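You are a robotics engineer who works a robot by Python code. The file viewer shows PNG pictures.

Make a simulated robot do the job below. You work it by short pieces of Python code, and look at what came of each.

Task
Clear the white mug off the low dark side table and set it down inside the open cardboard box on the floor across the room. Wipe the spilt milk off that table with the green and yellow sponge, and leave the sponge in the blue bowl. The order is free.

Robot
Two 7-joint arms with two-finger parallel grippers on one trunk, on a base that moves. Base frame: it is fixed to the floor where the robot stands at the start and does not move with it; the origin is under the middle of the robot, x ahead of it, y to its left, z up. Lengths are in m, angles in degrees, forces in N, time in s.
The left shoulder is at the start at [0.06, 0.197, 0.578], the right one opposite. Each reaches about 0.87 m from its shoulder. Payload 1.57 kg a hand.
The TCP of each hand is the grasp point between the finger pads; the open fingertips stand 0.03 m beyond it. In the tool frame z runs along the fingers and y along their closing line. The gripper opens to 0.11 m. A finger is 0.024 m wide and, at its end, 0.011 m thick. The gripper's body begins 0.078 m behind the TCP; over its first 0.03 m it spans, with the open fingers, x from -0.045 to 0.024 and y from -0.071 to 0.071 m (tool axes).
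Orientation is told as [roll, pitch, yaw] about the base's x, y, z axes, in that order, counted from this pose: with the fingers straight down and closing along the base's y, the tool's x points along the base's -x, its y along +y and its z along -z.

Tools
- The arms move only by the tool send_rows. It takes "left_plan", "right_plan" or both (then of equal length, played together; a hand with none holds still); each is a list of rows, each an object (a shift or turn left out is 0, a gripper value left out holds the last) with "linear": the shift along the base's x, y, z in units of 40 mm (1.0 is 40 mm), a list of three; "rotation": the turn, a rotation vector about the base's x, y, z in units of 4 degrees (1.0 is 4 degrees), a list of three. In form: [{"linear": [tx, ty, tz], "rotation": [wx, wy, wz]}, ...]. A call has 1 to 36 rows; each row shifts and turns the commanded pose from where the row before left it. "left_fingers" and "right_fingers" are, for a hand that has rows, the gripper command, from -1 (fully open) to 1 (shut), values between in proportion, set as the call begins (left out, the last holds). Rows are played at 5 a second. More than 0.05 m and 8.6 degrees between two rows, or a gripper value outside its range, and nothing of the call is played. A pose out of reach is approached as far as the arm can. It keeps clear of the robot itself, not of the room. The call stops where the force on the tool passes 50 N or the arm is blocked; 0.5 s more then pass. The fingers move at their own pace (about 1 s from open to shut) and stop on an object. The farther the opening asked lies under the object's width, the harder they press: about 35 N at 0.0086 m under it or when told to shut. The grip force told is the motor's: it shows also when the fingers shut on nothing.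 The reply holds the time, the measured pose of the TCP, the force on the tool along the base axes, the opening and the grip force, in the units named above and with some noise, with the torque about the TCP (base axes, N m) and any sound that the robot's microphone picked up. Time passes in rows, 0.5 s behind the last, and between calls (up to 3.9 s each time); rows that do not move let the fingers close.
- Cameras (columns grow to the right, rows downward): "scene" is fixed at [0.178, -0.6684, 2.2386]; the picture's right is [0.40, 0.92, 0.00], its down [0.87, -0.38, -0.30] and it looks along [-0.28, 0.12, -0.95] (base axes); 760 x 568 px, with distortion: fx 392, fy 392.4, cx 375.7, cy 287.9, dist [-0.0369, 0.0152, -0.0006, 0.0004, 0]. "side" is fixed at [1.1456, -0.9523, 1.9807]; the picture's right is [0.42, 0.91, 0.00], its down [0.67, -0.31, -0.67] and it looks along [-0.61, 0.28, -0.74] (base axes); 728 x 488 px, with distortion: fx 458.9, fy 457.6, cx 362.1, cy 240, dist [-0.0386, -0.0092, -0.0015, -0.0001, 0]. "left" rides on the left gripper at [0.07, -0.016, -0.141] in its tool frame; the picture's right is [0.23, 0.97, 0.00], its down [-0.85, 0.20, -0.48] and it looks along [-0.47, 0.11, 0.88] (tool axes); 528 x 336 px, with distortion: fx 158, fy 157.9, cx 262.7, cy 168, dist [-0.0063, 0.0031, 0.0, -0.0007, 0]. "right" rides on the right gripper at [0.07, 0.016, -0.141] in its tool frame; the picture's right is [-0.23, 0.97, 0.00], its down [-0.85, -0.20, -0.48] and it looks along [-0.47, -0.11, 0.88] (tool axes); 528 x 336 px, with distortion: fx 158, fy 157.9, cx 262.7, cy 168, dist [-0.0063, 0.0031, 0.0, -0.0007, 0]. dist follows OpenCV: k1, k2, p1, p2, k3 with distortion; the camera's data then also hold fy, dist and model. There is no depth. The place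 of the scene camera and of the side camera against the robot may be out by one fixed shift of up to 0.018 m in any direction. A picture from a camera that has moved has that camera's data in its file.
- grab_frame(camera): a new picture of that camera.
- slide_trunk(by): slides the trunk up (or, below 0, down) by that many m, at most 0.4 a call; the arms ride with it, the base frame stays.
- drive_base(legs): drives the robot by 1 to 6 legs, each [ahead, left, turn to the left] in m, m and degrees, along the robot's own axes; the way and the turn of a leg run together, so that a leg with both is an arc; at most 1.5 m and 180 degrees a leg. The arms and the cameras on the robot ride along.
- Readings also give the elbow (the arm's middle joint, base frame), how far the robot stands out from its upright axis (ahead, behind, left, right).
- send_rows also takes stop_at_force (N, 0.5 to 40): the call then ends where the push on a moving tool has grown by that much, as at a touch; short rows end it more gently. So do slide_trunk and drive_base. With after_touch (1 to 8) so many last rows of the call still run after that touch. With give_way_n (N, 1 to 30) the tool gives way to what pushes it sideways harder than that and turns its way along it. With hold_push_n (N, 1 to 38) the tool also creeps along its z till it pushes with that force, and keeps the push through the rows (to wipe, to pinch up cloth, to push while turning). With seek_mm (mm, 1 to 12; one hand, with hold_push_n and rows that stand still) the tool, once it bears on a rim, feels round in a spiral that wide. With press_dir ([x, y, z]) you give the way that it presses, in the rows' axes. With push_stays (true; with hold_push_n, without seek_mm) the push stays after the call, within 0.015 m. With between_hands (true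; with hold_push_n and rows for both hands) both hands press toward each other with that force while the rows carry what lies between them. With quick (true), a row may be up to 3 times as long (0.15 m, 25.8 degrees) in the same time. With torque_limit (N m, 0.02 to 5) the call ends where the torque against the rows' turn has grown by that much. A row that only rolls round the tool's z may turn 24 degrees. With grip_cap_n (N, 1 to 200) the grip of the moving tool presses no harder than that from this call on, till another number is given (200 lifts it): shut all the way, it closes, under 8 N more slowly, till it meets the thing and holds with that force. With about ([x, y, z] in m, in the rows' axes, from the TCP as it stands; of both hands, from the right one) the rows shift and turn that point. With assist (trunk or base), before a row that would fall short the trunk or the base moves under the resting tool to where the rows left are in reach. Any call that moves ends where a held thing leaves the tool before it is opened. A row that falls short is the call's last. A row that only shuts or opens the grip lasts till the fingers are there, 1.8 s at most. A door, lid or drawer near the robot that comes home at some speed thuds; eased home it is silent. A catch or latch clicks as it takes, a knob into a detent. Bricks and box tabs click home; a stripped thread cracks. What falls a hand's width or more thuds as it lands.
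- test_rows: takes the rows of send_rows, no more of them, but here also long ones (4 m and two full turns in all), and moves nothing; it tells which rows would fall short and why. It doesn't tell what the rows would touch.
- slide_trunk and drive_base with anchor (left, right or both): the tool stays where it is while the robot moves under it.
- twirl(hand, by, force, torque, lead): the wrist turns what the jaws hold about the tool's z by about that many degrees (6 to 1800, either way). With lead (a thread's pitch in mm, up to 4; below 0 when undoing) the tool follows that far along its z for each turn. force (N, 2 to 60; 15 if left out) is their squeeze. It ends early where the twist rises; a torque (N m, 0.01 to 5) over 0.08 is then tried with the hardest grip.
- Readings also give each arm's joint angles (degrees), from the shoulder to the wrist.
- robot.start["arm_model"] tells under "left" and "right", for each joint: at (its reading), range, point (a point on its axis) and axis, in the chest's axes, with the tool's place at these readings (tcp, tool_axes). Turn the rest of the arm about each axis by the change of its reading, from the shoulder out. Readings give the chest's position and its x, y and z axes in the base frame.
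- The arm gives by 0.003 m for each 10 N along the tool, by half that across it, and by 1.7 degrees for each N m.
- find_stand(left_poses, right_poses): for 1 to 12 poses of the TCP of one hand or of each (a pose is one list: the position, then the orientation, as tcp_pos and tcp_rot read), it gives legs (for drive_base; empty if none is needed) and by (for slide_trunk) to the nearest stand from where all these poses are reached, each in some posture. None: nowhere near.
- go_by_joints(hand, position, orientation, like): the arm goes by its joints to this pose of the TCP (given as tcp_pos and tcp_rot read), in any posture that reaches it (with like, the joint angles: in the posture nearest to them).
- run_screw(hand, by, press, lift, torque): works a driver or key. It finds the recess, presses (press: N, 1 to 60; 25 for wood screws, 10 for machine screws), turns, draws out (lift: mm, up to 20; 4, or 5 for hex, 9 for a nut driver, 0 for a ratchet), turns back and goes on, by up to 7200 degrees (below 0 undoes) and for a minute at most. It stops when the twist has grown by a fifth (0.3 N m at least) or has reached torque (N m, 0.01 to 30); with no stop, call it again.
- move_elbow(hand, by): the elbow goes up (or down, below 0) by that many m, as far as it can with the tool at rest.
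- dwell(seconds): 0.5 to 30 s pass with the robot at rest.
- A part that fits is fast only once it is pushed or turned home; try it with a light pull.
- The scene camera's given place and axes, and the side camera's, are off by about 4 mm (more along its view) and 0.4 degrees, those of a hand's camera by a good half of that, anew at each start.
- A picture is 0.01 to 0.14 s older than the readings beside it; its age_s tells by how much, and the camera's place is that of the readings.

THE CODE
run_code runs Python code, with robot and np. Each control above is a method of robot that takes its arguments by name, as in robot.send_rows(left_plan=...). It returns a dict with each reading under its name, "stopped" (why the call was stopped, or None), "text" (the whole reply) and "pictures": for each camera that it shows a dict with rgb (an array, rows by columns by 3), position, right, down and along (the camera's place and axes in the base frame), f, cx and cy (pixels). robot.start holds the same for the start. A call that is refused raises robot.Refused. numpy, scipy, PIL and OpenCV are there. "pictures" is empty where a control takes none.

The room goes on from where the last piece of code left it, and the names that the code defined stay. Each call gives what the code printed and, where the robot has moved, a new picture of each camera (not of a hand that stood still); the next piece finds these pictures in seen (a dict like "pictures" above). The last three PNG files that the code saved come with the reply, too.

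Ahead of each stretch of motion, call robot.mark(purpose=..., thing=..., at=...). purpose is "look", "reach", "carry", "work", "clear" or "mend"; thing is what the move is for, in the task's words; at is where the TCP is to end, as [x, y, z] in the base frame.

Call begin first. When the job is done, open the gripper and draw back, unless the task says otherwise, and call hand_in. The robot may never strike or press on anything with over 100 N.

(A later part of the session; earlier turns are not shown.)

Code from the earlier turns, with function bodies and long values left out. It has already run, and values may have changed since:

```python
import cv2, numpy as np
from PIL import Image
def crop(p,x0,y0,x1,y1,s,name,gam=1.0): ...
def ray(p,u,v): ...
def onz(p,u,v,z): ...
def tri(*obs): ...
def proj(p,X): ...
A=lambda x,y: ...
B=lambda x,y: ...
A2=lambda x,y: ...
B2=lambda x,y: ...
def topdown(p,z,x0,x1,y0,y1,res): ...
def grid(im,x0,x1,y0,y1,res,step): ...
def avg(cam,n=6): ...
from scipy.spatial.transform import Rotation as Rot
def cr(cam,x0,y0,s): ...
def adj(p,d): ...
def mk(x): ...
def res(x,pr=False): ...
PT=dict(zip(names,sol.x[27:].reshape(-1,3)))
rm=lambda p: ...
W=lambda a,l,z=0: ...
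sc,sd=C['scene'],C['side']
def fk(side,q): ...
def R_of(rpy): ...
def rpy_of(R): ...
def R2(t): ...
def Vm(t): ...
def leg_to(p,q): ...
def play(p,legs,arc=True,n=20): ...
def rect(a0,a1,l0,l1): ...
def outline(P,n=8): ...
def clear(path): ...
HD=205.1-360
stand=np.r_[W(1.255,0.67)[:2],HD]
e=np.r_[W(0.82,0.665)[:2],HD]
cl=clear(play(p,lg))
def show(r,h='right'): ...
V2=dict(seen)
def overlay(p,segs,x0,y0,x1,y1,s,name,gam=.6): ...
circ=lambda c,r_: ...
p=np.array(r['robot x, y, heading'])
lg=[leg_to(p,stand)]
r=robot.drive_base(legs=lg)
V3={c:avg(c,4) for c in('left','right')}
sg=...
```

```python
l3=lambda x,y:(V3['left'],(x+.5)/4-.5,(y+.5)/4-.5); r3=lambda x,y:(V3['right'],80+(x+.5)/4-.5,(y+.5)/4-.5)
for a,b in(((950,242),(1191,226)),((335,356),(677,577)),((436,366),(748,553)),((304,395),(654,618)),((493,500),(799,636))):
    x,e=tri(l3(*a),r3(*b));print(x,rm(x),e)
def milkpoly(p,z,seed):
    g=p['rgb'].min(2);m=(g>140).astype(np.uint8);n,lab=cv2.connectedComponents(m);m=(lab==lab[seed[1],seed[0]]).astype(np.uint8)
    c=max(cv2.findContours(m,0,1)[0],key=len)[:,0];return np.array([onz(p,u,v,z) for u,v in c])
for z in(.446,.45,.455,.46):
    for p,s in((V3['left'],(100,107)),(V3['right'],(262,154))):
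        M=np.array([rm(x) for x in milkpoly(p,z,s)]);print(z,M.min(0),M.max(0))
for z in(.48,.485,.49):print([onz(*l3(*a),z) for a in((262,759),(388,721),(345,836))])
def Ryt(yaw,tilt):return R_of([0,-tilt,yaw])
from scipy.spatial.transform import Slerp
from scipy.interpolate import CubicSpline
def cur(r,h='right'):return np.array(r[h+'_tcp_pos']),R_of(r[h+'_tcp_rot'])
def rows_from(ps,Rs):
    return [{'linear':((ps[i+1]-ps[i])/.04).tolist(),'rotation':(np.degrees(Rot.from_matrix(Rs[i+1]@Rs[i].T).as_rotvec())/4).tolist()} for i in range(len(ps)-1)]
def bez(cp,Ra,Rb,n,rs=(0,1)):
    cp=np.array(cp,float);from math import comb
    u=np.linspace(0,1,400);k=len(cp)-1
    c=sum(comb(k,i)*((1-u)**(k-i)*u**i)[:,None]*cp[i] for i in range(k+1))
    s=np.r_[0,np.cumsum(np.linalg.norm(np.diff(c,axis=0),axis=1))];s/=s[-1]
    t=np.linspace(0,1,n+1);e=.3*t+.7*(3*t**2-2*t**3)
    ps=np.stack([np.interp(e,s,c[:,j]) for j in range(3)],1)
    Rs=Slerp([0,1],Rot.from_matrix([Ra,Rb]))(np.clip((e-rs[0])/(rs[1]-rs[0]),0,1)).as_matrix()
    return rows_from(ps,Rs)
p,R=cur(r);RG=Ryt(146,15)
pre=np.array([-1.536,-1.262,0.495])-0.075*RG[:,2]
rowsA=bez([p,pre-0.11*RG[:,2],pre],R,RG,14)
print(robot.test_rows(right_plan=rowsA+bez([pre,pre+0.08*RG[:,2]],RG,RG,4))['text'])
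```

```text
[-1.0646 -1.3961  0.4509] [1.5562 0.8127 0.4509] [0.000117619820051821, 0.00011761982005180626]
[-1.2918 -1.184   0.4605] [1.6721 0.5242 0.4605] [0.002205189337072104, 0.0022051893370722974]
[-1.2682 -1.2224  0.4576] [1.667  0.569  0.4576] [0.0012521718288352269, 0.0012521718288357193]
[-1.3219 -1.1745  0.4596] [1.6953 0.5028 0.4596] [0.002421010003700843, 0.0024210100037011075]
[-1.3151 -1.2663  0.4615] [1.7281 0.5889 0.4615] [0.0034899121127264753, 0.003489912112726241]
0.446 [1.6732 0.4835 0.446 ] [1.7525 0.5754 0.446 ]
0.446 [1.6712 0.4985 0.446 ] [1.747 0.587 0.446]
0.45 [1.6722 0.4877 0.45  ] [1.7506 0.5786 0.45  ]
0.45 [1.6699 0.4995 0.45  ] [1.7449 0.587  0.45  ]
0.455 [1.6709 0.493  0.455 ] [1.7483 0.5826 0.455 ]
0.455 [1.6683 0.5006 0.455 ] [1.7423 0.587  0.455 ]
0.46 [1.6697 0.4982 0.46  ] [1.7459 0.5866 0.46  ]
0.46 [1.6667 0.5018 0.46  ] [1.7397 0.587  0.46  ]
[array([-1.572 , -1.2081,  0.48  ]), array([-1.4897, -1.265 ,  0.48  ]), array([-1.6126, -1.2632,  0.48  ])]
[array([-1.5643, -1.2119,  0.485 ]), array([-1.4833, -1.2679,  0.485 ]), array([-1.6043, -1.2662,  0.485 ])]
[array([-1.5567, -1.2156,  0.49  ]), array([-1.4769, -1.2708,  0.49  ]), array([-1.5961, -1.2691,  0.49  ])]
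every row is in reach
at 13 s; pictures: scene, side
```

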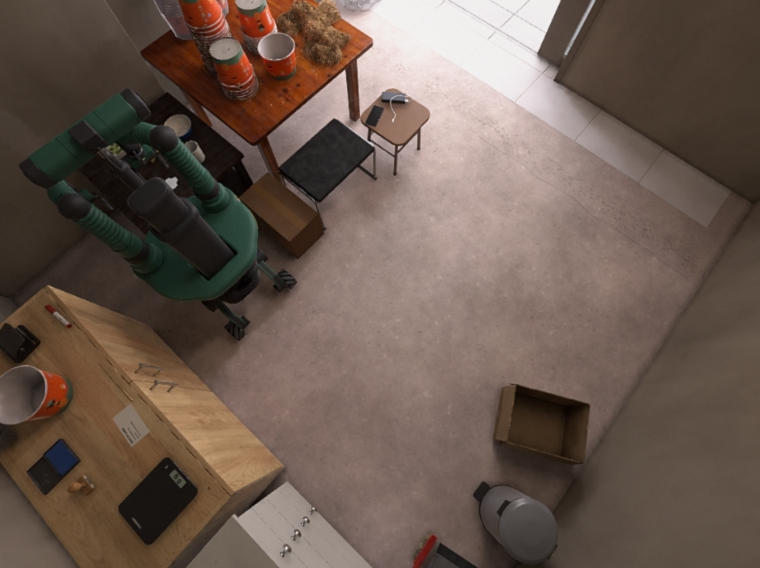

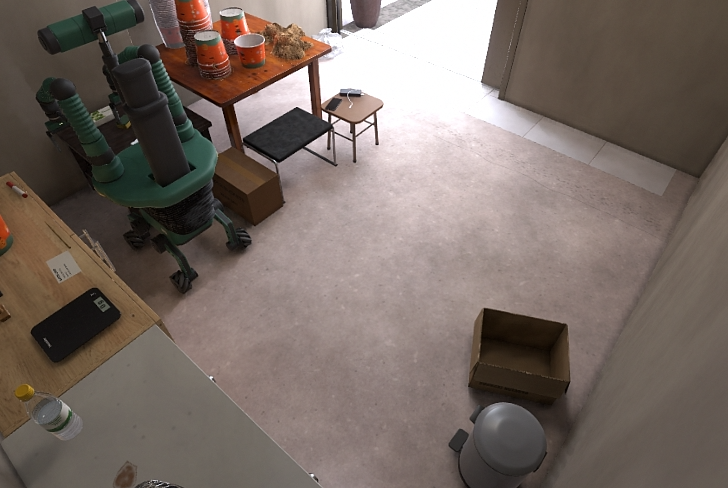

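```python
robot.mark(purpose='reach',thing='green and yellow sponge',at=[-1.536,-1.262,0.495])
r=robot.send_rows(right_plan=rowsA);show(r);cmd=(pre.copy(),RG.copy());print(pre)
V4={c:avg(c,4) for c in('right',)}
overlay(V4['right'],sg,130,0,400,240,5,'a.png')
```

```text
t 17.3 stopped None tcp [-1.5201, -1.2737, 0.5699] [0.1, -14.9, 146.0] room [1.9169 0.5086 0.5699] F [-0.3, 0.0, 0.9] T [-0.03, 0.03, 0.05] w 0.1099 g 0.1 q [-13.2, 54.7, -9.5, 57.6, -6.7, 62.2, 70.1] base [-0.8524, -1.141, -154.8] chest [-0.8531, -1.1413, 0.7369]
    ["right joints allow a turn about the tool's z of: [110.0, -260.0]"]
[-1.5199 -1.2729  0.5674]
code11:10: RuntimeWarning: invalid value encountered in cast
  else: cv2.polylines(c,[np.round(uv).astype(np.int32)],False,(255,0,0),1)
at 17 s; pictures: scene, right, side, a.png
```

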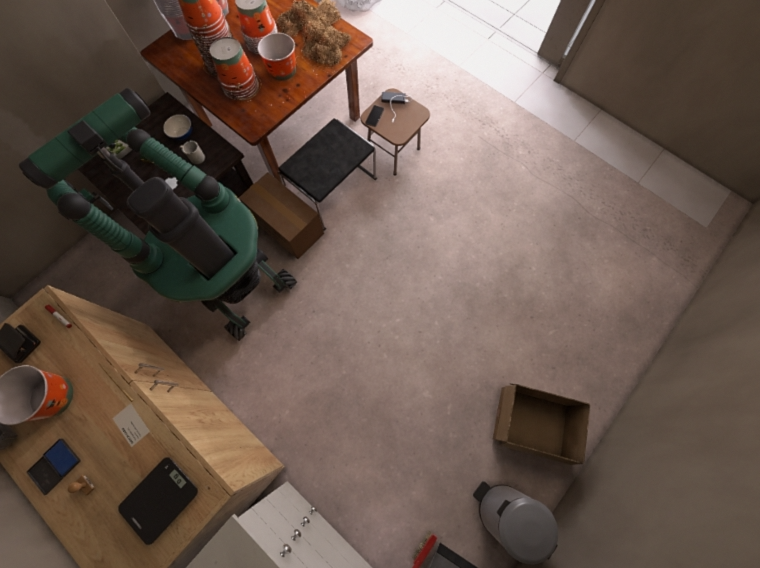

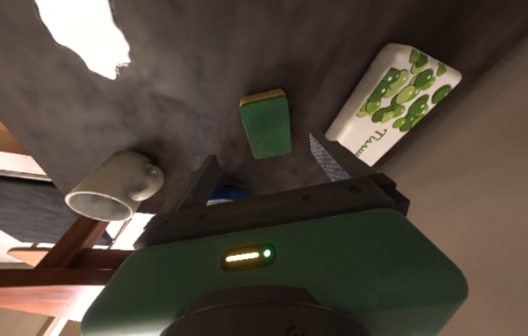

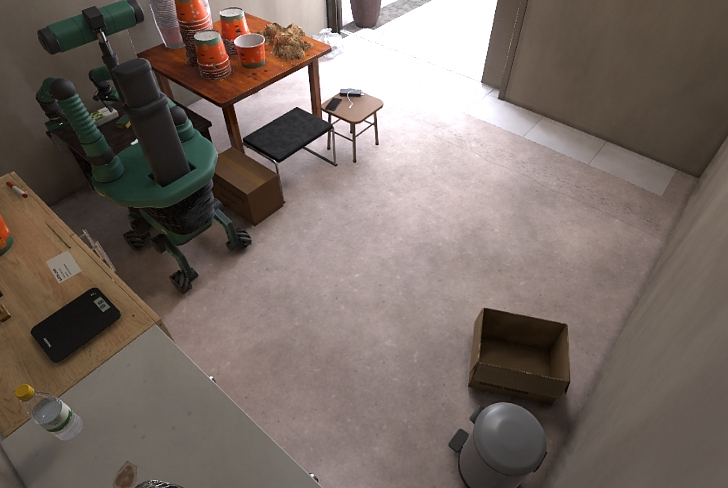

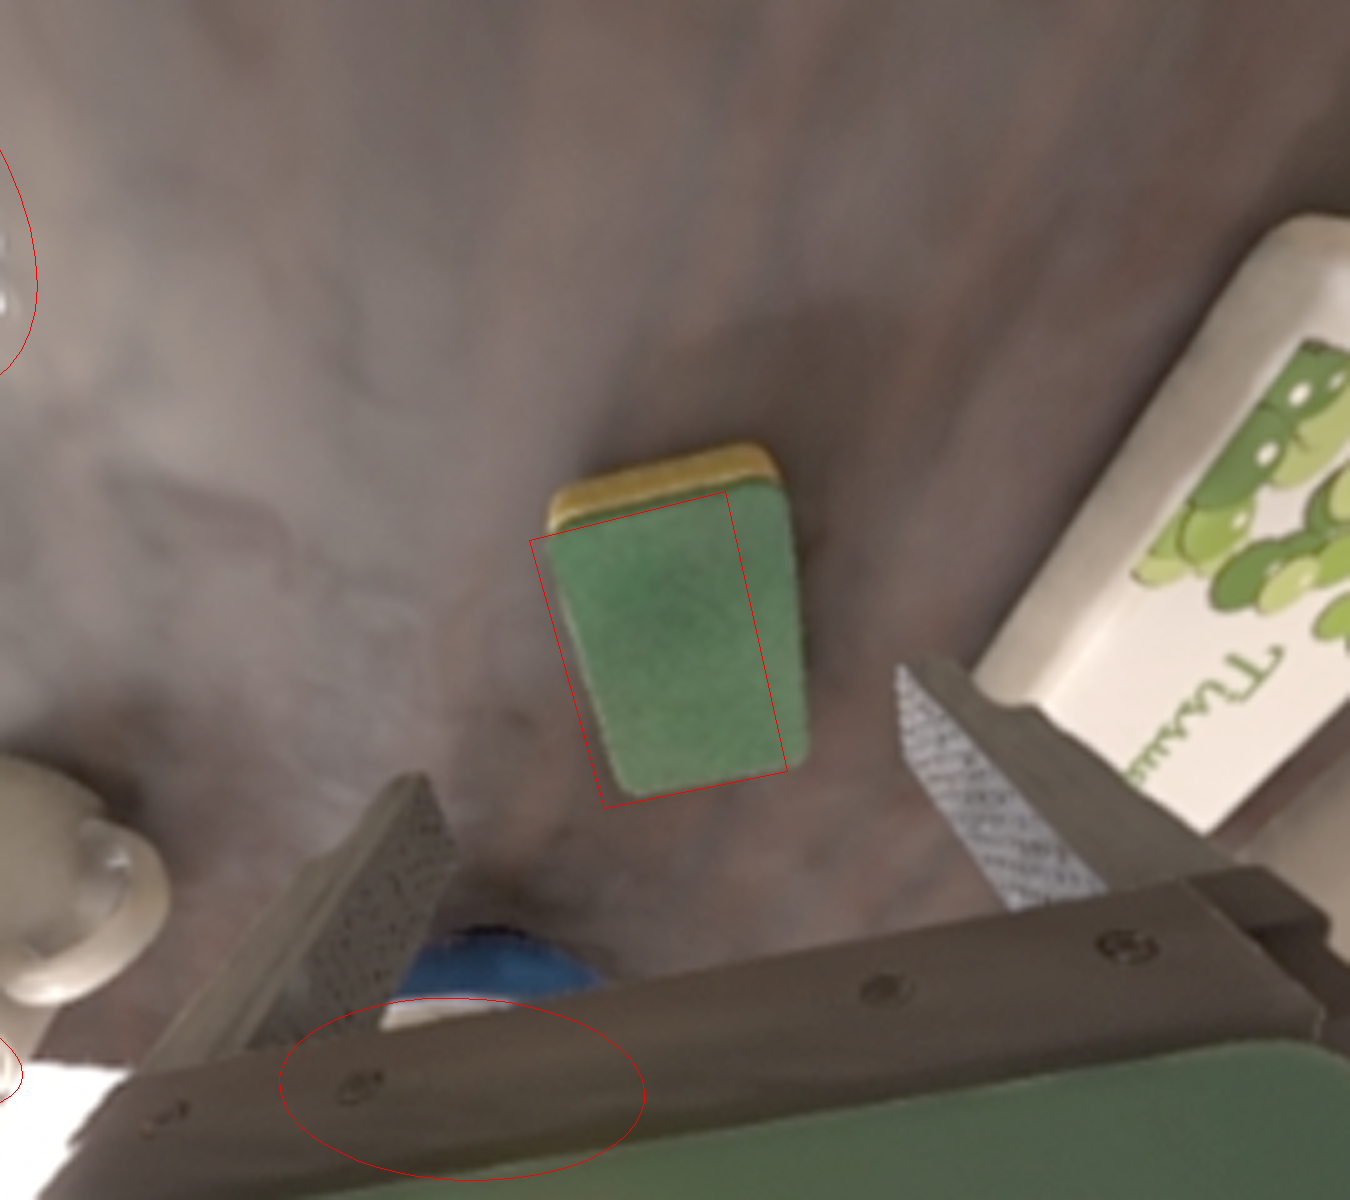

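```python
crop(V4['right'],0,0,220,240,5,'a.png',0.8)
a=(-1.40,-1.24,-1.29,-1.14,0.0004)
ims=[grid(topdown(p,0.453,*a),*a,0.05) for p in(V3['left'],V3['right'],V4['right'])]
ims2=[grid(topdown(p,0.453,*a),*a,0.05) for p in(sc,sd,sd)]
Image.fromarray(np.vstack([np.hstack(ims),np.hstack(ims2)])).save('b.png')
a=(-1.62,-1.46,-1.34,-1.19,0.0004)
ims=[grid(topdown(p,0.485,*a),*a,0.05) for p in(V3['left'],V4['right'],sc)]
Image.fromarray(np.hstack(ims)).save('c.png')
```

```text
at 17 s; pictures: a.png, b.png, c.png
```

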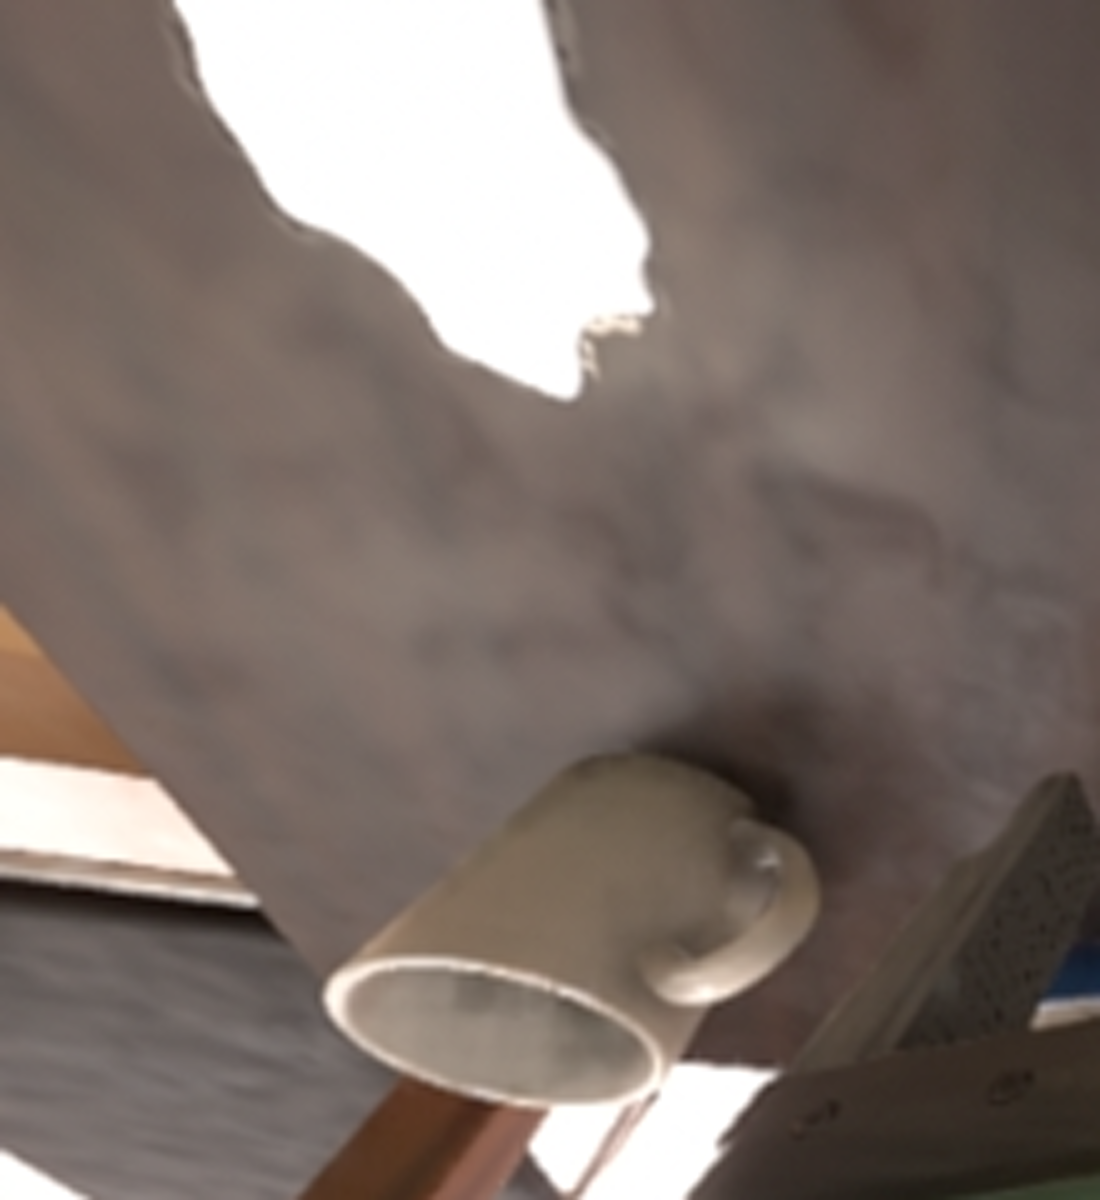

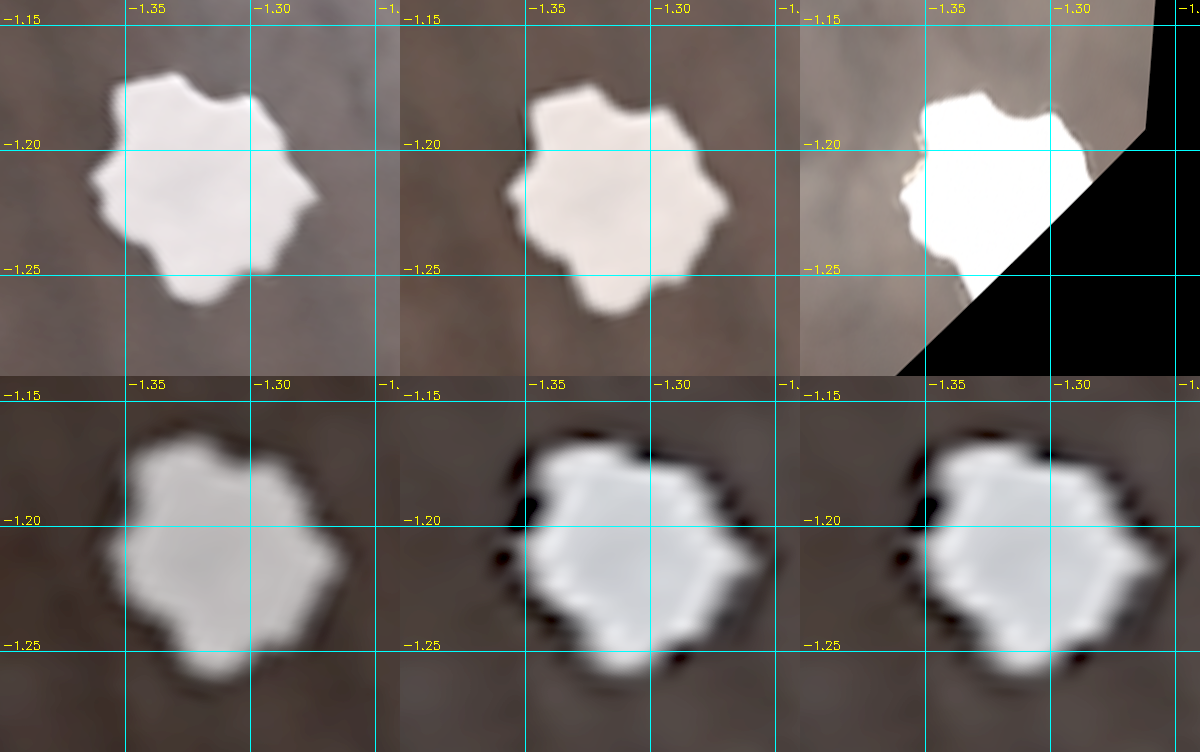

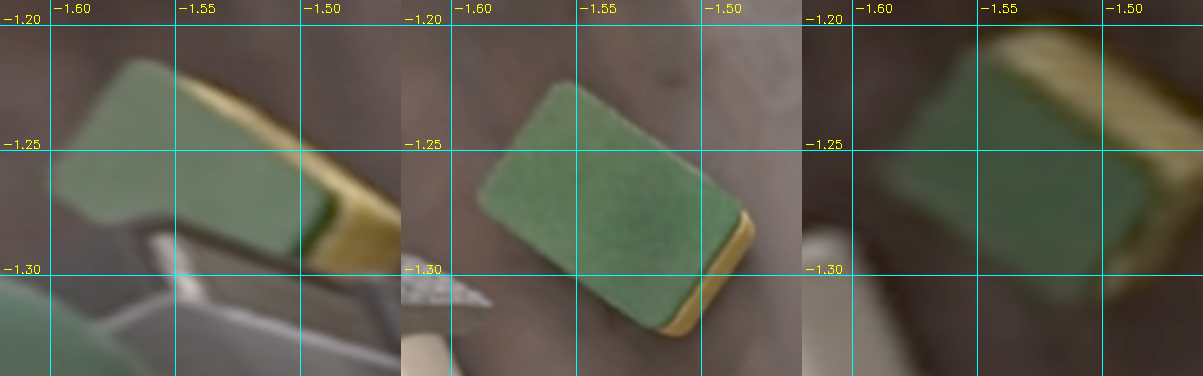

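```python
RG=Ryt(144.5,15);G=np.array([-1.5385,-1.272,0.492])
fw=np.array([np.cos(np.radians(144.5)),np.sin(np.radians(144.5)),0]);sw=np.array([-fw[1],fw[0],0])
G=G-0.005*fw
p,R=cur(r)
robot.mark(purpose='reach',thing='green and yellow sponge',at=G.tolist())
r=robot.send_rows(right_plan=bez([p,G-0.035*RG[:,2],G],R,RG,6,(0,.6)),right_fingers=-0.65);show(r)
Z={'linear':[0,0,0],'rotation':[0,0,0]}
V5=avg('right',3)
assert r['stopped'] is None and np.linalg.norm(r['right_ft_force'])<3
r=robot.send_rows(right_plan=[Z],right_fingers=1,grip_cap_n=16);show(r)
V6=avg('right',3)
crop(V5,160,80,380,230,5,'a.png',.7);crop(V6,160,80,380,230,5,'b.png',.7)
VL=avg('left',3);crop(VL,0,130,160,260,7,'c.png',.6)
```

```text
t 19.0 stopped None tcp [-1.5331, -1.2753, 0.4924] [-0.3, -15.3, 144.8] room [1.9293 0.5045 0.4924] F [-0.3, -0.2, -0.2] T [-0.03, 0.01, 0.01] w 0.091 g 0.0 q [-12.6, 65.1, -10.0, 52.4, -6.3, 57.5, 72.3] base [-0.8524, -1.141, -154.8] chest [-0.853, -1.1413, 0.7369]
    ["right joints allow a turn about the tool's z of: [110.0, -260.0]"]
t 23.1 stopped None tcp [-1.5323, -1.2733, 0.4933] [-0.3, -15.2, 144.5] room [1.9277 0.5031 0.4933] F [0.1, 0.4, 3.5] T [0.0, -0.04, -0.01] w 0.0369 g 10.0 q [-12.7, 65.2, -10.2, 52.2, -6.2, 57.8, 72.6] base [-0.8523, -1.141, -154.8] chest [-0.8527, -1.1412, 0.7369]
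    ["right joints allow a turn about the tool's z of: [110.0, -260.0]"]
at 23 s; pictures: scene, right, side, a.png, b.png, c.png
```

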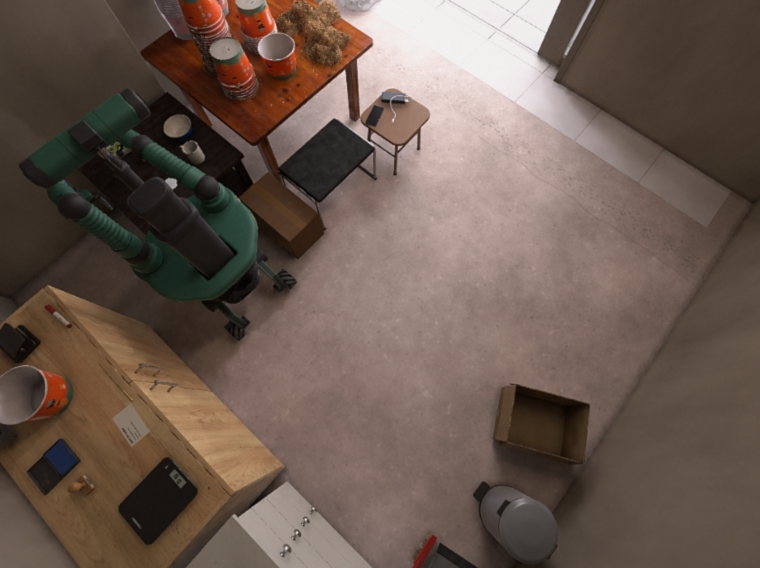

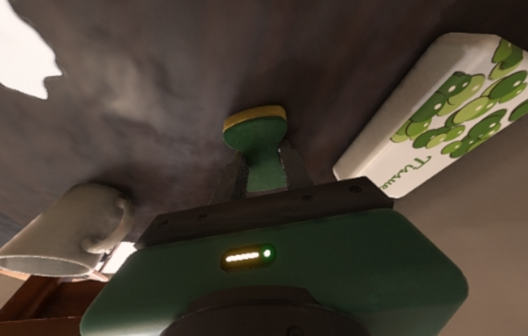

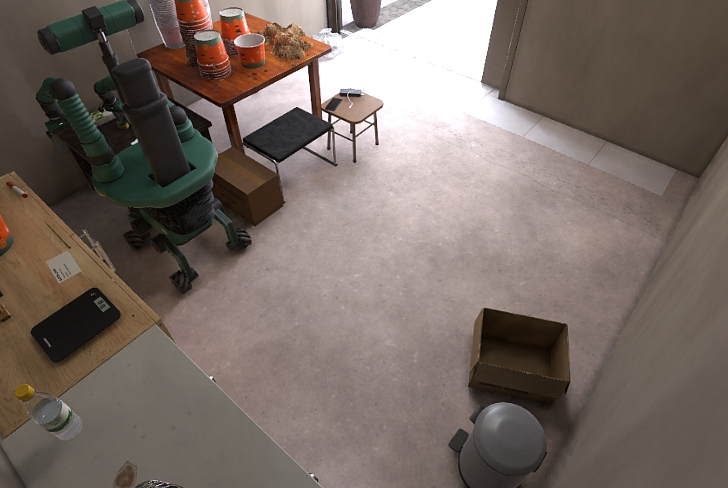

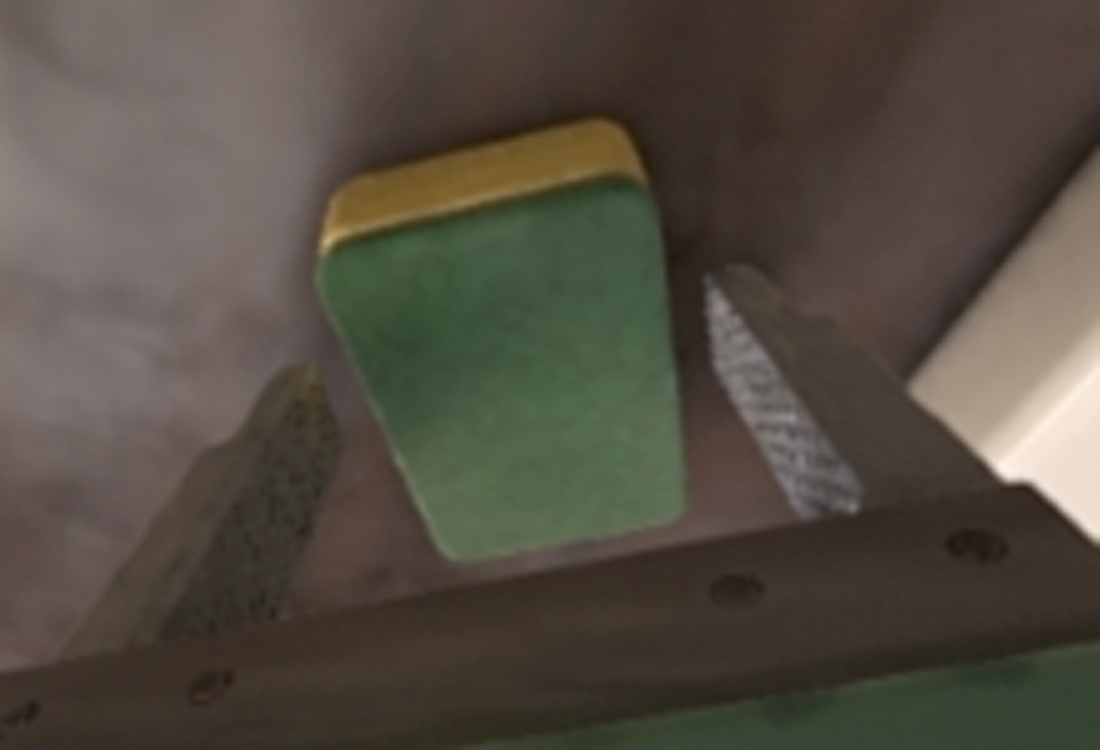

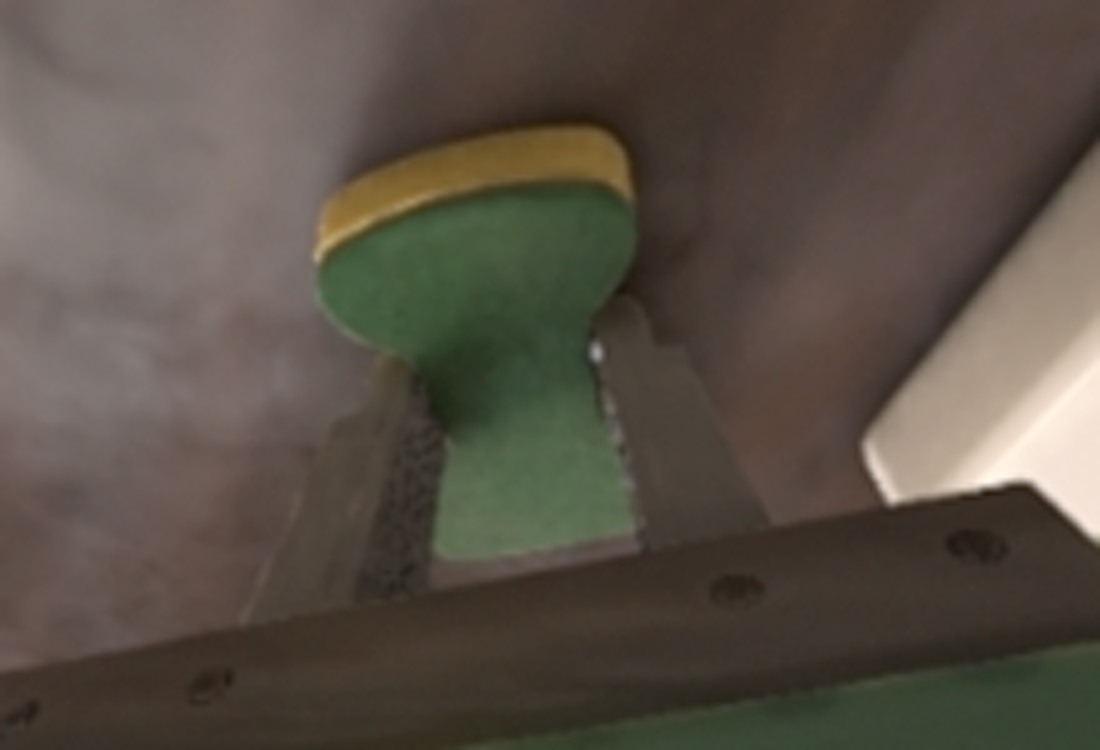

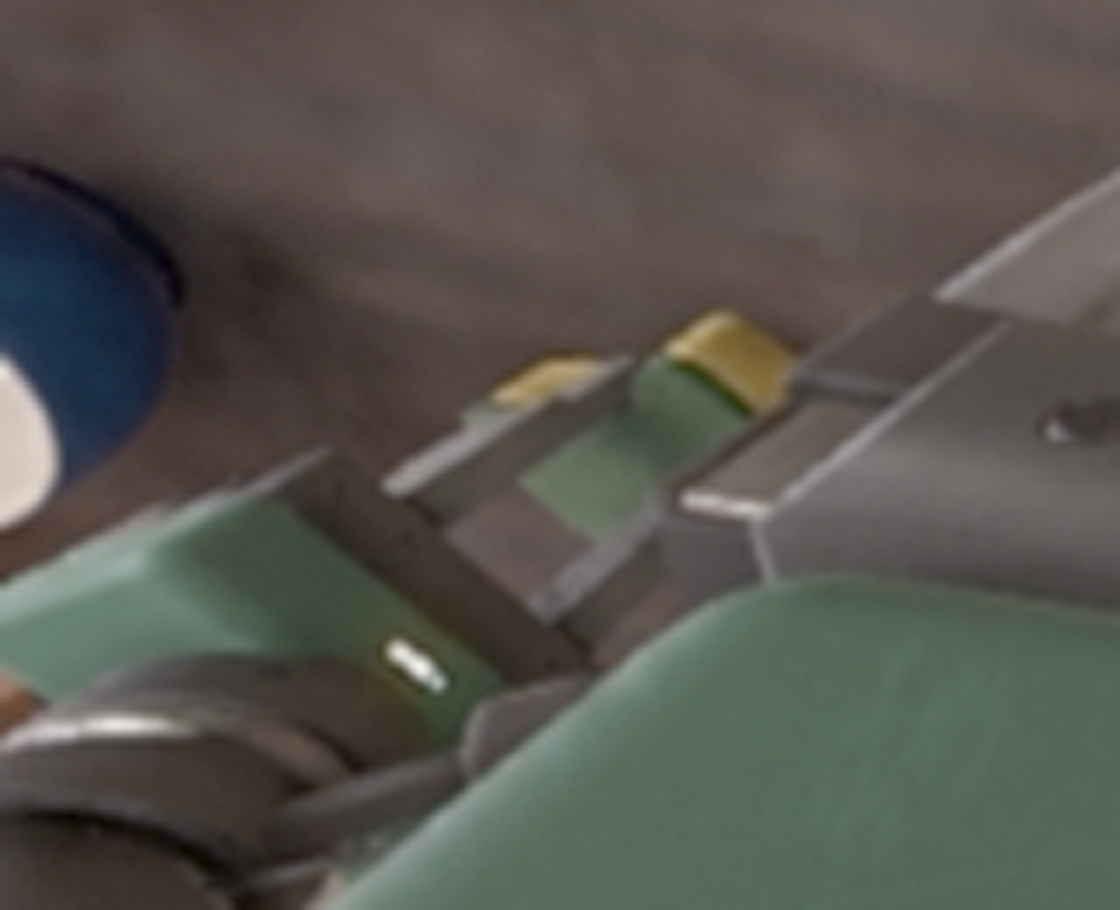

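```python
r4=lambda x,y:(V4['right'],130+(x+.5)/5-.5,(y+.5)/5-.5); r5=lambda x,y:(V5,160+(x+.5)/5-.5,80+(y+.5)/5-.5)
print('bottom',tri(r4(556,487),r5(335,183)),tri(r4(762,441),r5(618,114)),'top',tri(r4(546,538),r5(314,262)),tri(r4(786,480),r5(650,180)),tri(r4(625,801),r5(447,567)))
ZT=0.451
MP=milkpoly(V3['right'],ZT,(262,154));MC=np.array([-1.316,-1.219,ZT])
print('fw',((MP-MC)@fw).min(),((MP-MC)@fw).max(),'sw',((MP-MC)@sw).min(),((MP-MC)@sw).max())
wp=lambda f,s,z=0.4925:np.r_[(MC+(f-0.005)*fw+s*sw)[:2],z]
p,R=cur(r);st=wp(0.02,-0.083,0.494)
rowsB=bez([p,p+[0,0,.075],st+[0,0,.075],st],R,RG,14)
print(robot.test_rows(right_plan=rowsB+rows_from([st,wp(.02,.08),wp(-.03,.08),wp(-.03,-.08)],[RG]*4))['text'])
robot.mark(purpose='carry',thing='green and yellow sponge',at=st.tolist())
r=robot.send_rows(right_plan=rowsB,grip_cap_n=11);show(r);print(st)
```

```text
bottom (array([-1.4853, -1.2732,  0.4494]), [0.0011662047678568036, 0.0011662047678565619]) (array([-1.5153, -1.3239,  0.4628]), [0.000711590367538696, 0.0007115903675383727]) top (array([-1.4873, -1.2676,  0.4719]), [0.0009376923547219118, 0.0009376923547219494]) (array([-1.5192, -1.3237,  0.4843]), [0.0003384657552726421, 0.0003384657552727839]) (array([-1.5609, -1.2166,  0.4801]), [0.0009271105178669385, 0.000927110517866296])
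fw -0.04029270548122343 0.04505874753801703 sw -0.040424337531000526 0.03854003791977336
every row is in reach
t 26.3 stopped None tcp [-1.2803, -1.1443, 0.4936] [-0.1, -15.1, 144.6] room [1.6448 0.4931 0.4936] F [-1.2, 0.0, 3.8] T [0.02, 0.05, 0.03] w 0.0369 g 9.5 q [-33.3, 26.4, -21.5, 134.0, -16.8, 17.9, 90.8] base [-0.8523, -1.141, -154.8] chest [-0.8517, -1.1408, 0.7377]
    ["right joints allow a turn about the tool's z of: [0.0, -310.0]"]
[-1.28   -1.1427  0.494 ]
at 26 s; pictures: scene, right, side
```

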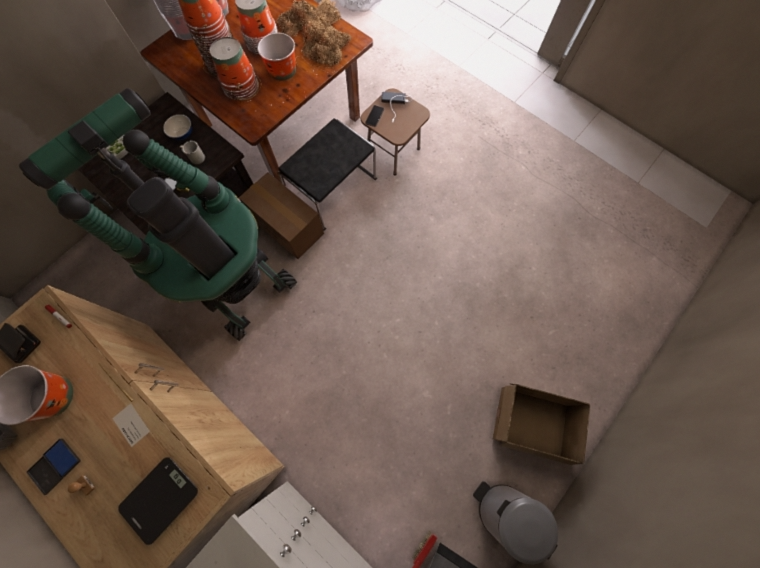

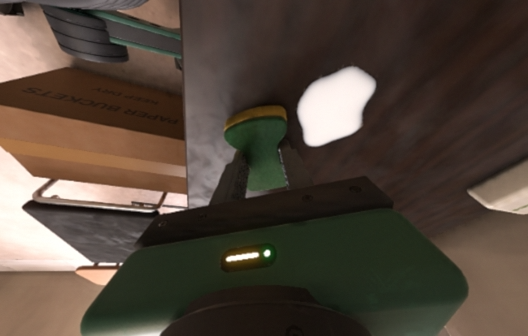

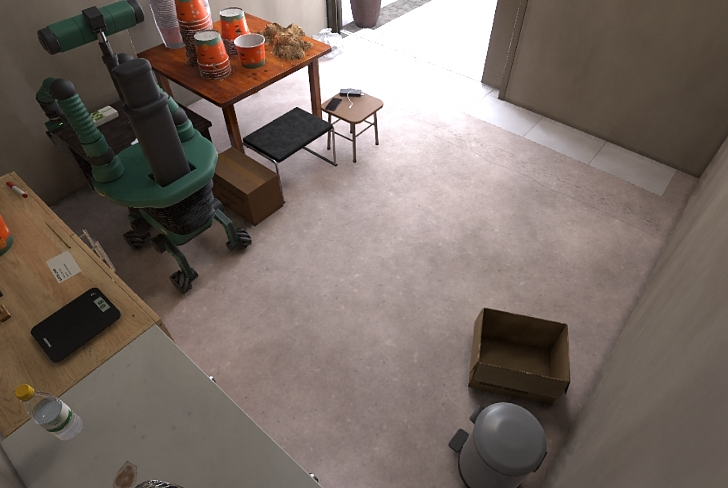

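```python
def line(pts_,step):
    out=[np.array(pts_[0])]
    for a,b in zip(pts_[:-1],pts_[1:]):
        n=max(1,int(np.ceil(np.linalg.norm(b-a)/step)));out+=list(np.linspace(a,b,n+1)[1:])
    return rows_from(out,[np.eye(3)]*len(out))
p,R=cur(r);e=wp(0.02,0.075,p[2])
robot.mark(purpose='work',thing='spilt milk',at=e.tolist())
r=robot.send_rows(right_plan=line([p,e],0.009),hold_push_n=5,press_dir=[0,0,-1]);show(r)
def look(tag=None):
    a=(-1.50,-1.15,-1.40,-1.05,0.0006)
    Lp,Rp=avg('left',4),avg('right',4)
    Image.fromarray(np.hstack([grid(topdown(p,ZT,*a),*a,0.1) for p in(Lp,Rp)])).save('a.png');return Lp,Rp
W1=look();crop(W1[1],80,0,400,230,4,'b.png',.7)
```

```text
t 30.4 stopped None tcp [-1.3718, -1.2714, 0.4899] [-0.5, -15.1, 144.6] room [1.7816 0.5694 0.4899] F [1.7, 2.4, 6.2] T [0.08, -0.09, 0.01] w 0.0369 g 9.5 q [-27.4, 43.3, -11.5, 97.6, -11.3, 37.9, 88.7] base [-0.8523, -1.141, -154.8] chest [-0.8511, -1.1409, 0.7356]
    ["right joints allow a turn about the tool's z of: [10.0, -300.0]"]
at 30 s; pictures: scene, right, side, a.png, b.png
```

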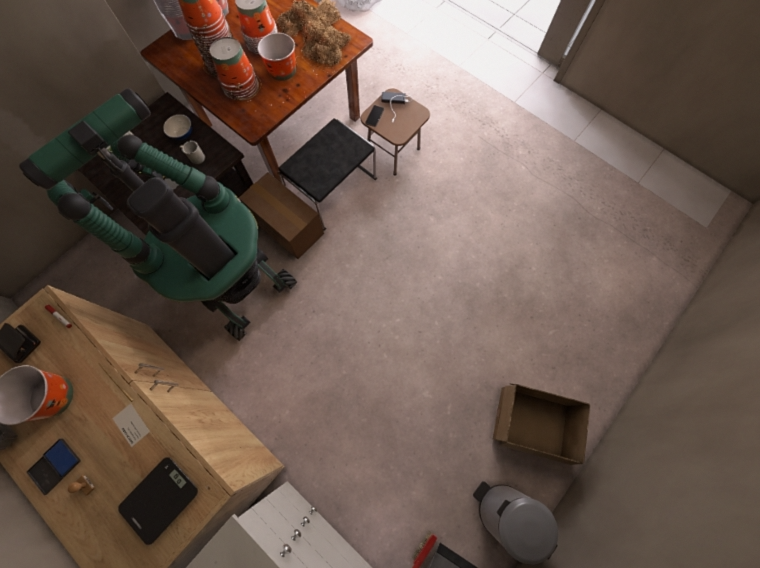

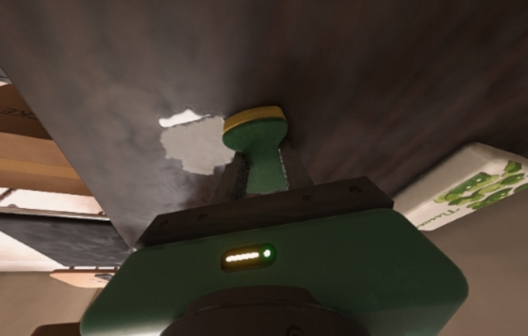

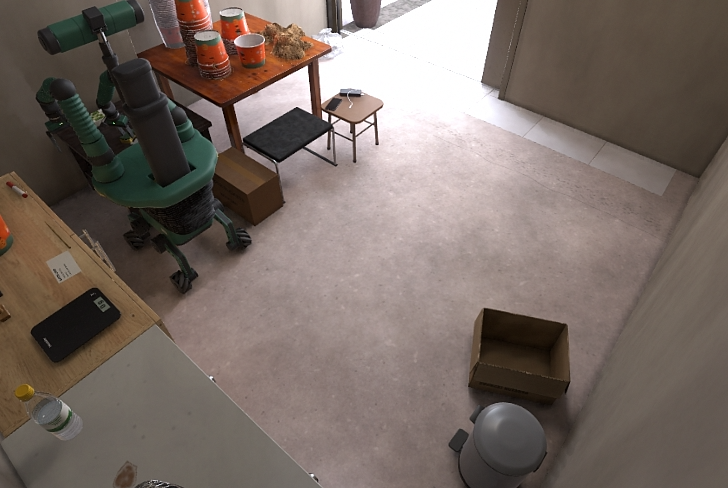

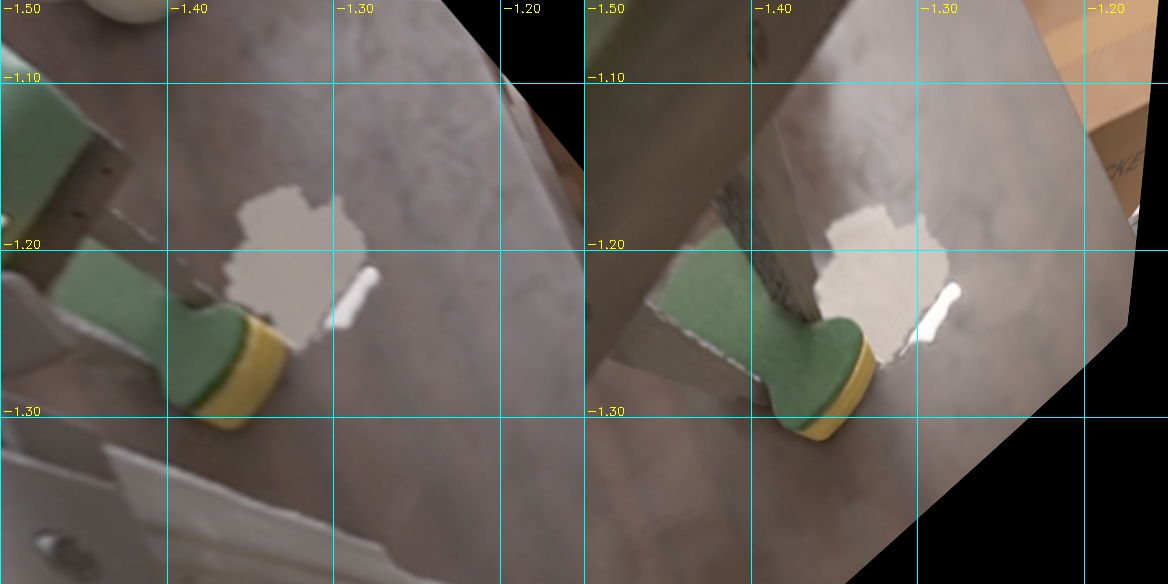

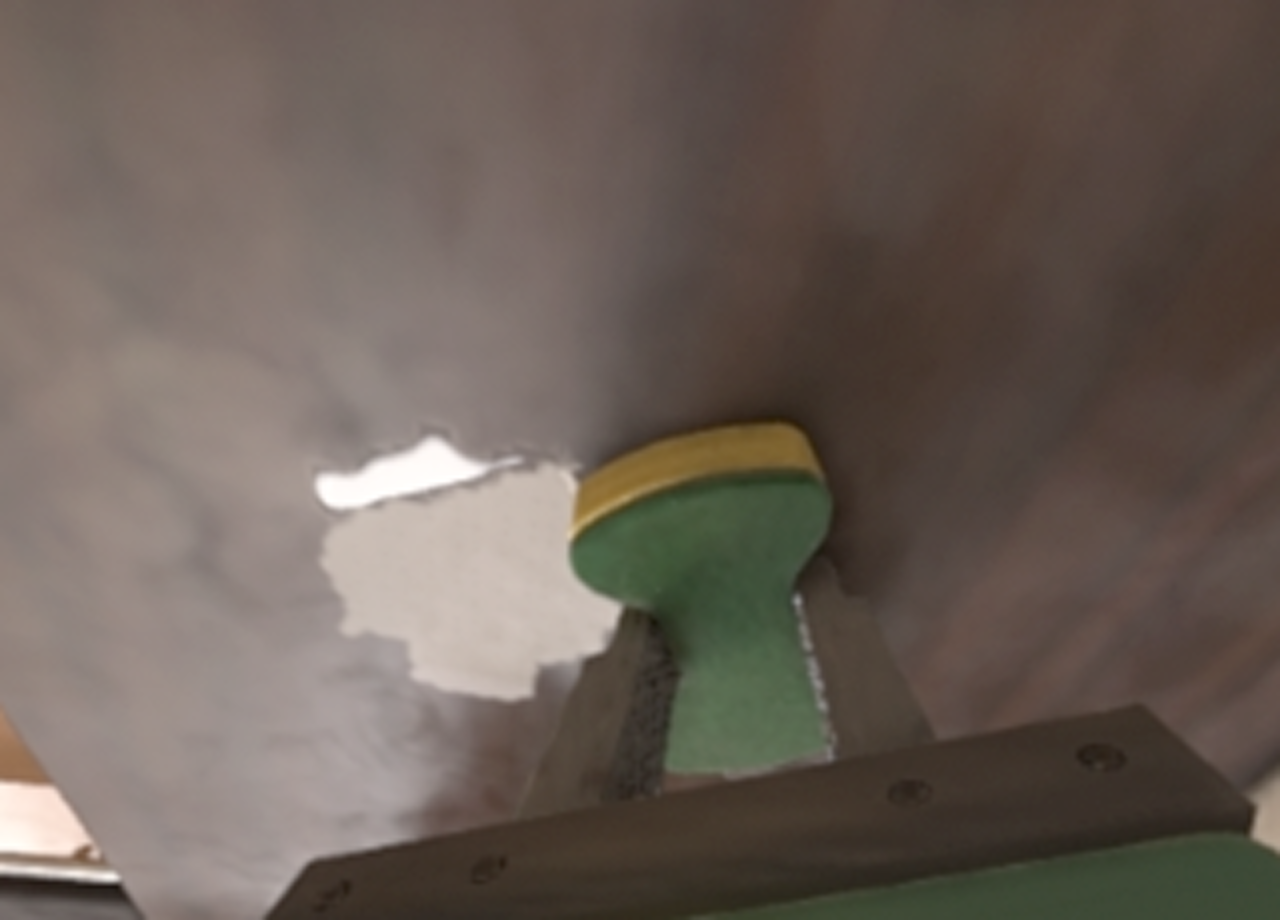

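```python
p,R=cur(r);z=p[2]
path=[p,wp(-0.010,0.055,z),wp(-0.010,-0.062,z),wp(0.0,-0.072,z),wp(0.008,-0.06,z),wp(0.008,0.075,z)]
robot.mark(purpose='work',thing='spilt milk',at=path[-1].tolist())
rw=line(path,0.0098);print(len(rw))
r=robot.send_rows(right_plan=rw,hold_push_n=5,press_dir=[0,0,-1]);show(r)
W2=look();crop(W2[1],80,0,400,230,4,'b.png',.7)
```

```text
34
t 37.6 stopped None tcp [-1.3617, -1.2796, 0.49] [-0.5, -15.1, 144.6] room [1.7759 0.5811 0.49  ] F [1.6, 2.2, 4.8] T [0.13, -0.06, 0.04] w 0.0369 g 9.7 q [-23.8, 42.7, -4.5, 98.1, -19.0, 39.0, 96.1] base [-0.8523, -1.1409, -154.8] chest [-0.8519, -1.1414, 0.7376]
    ["right joints allow a turn about the tool's z of: [30.0, -300.0]"]
at 38 s; pictures: scene, right, side, a.png, b.png
```

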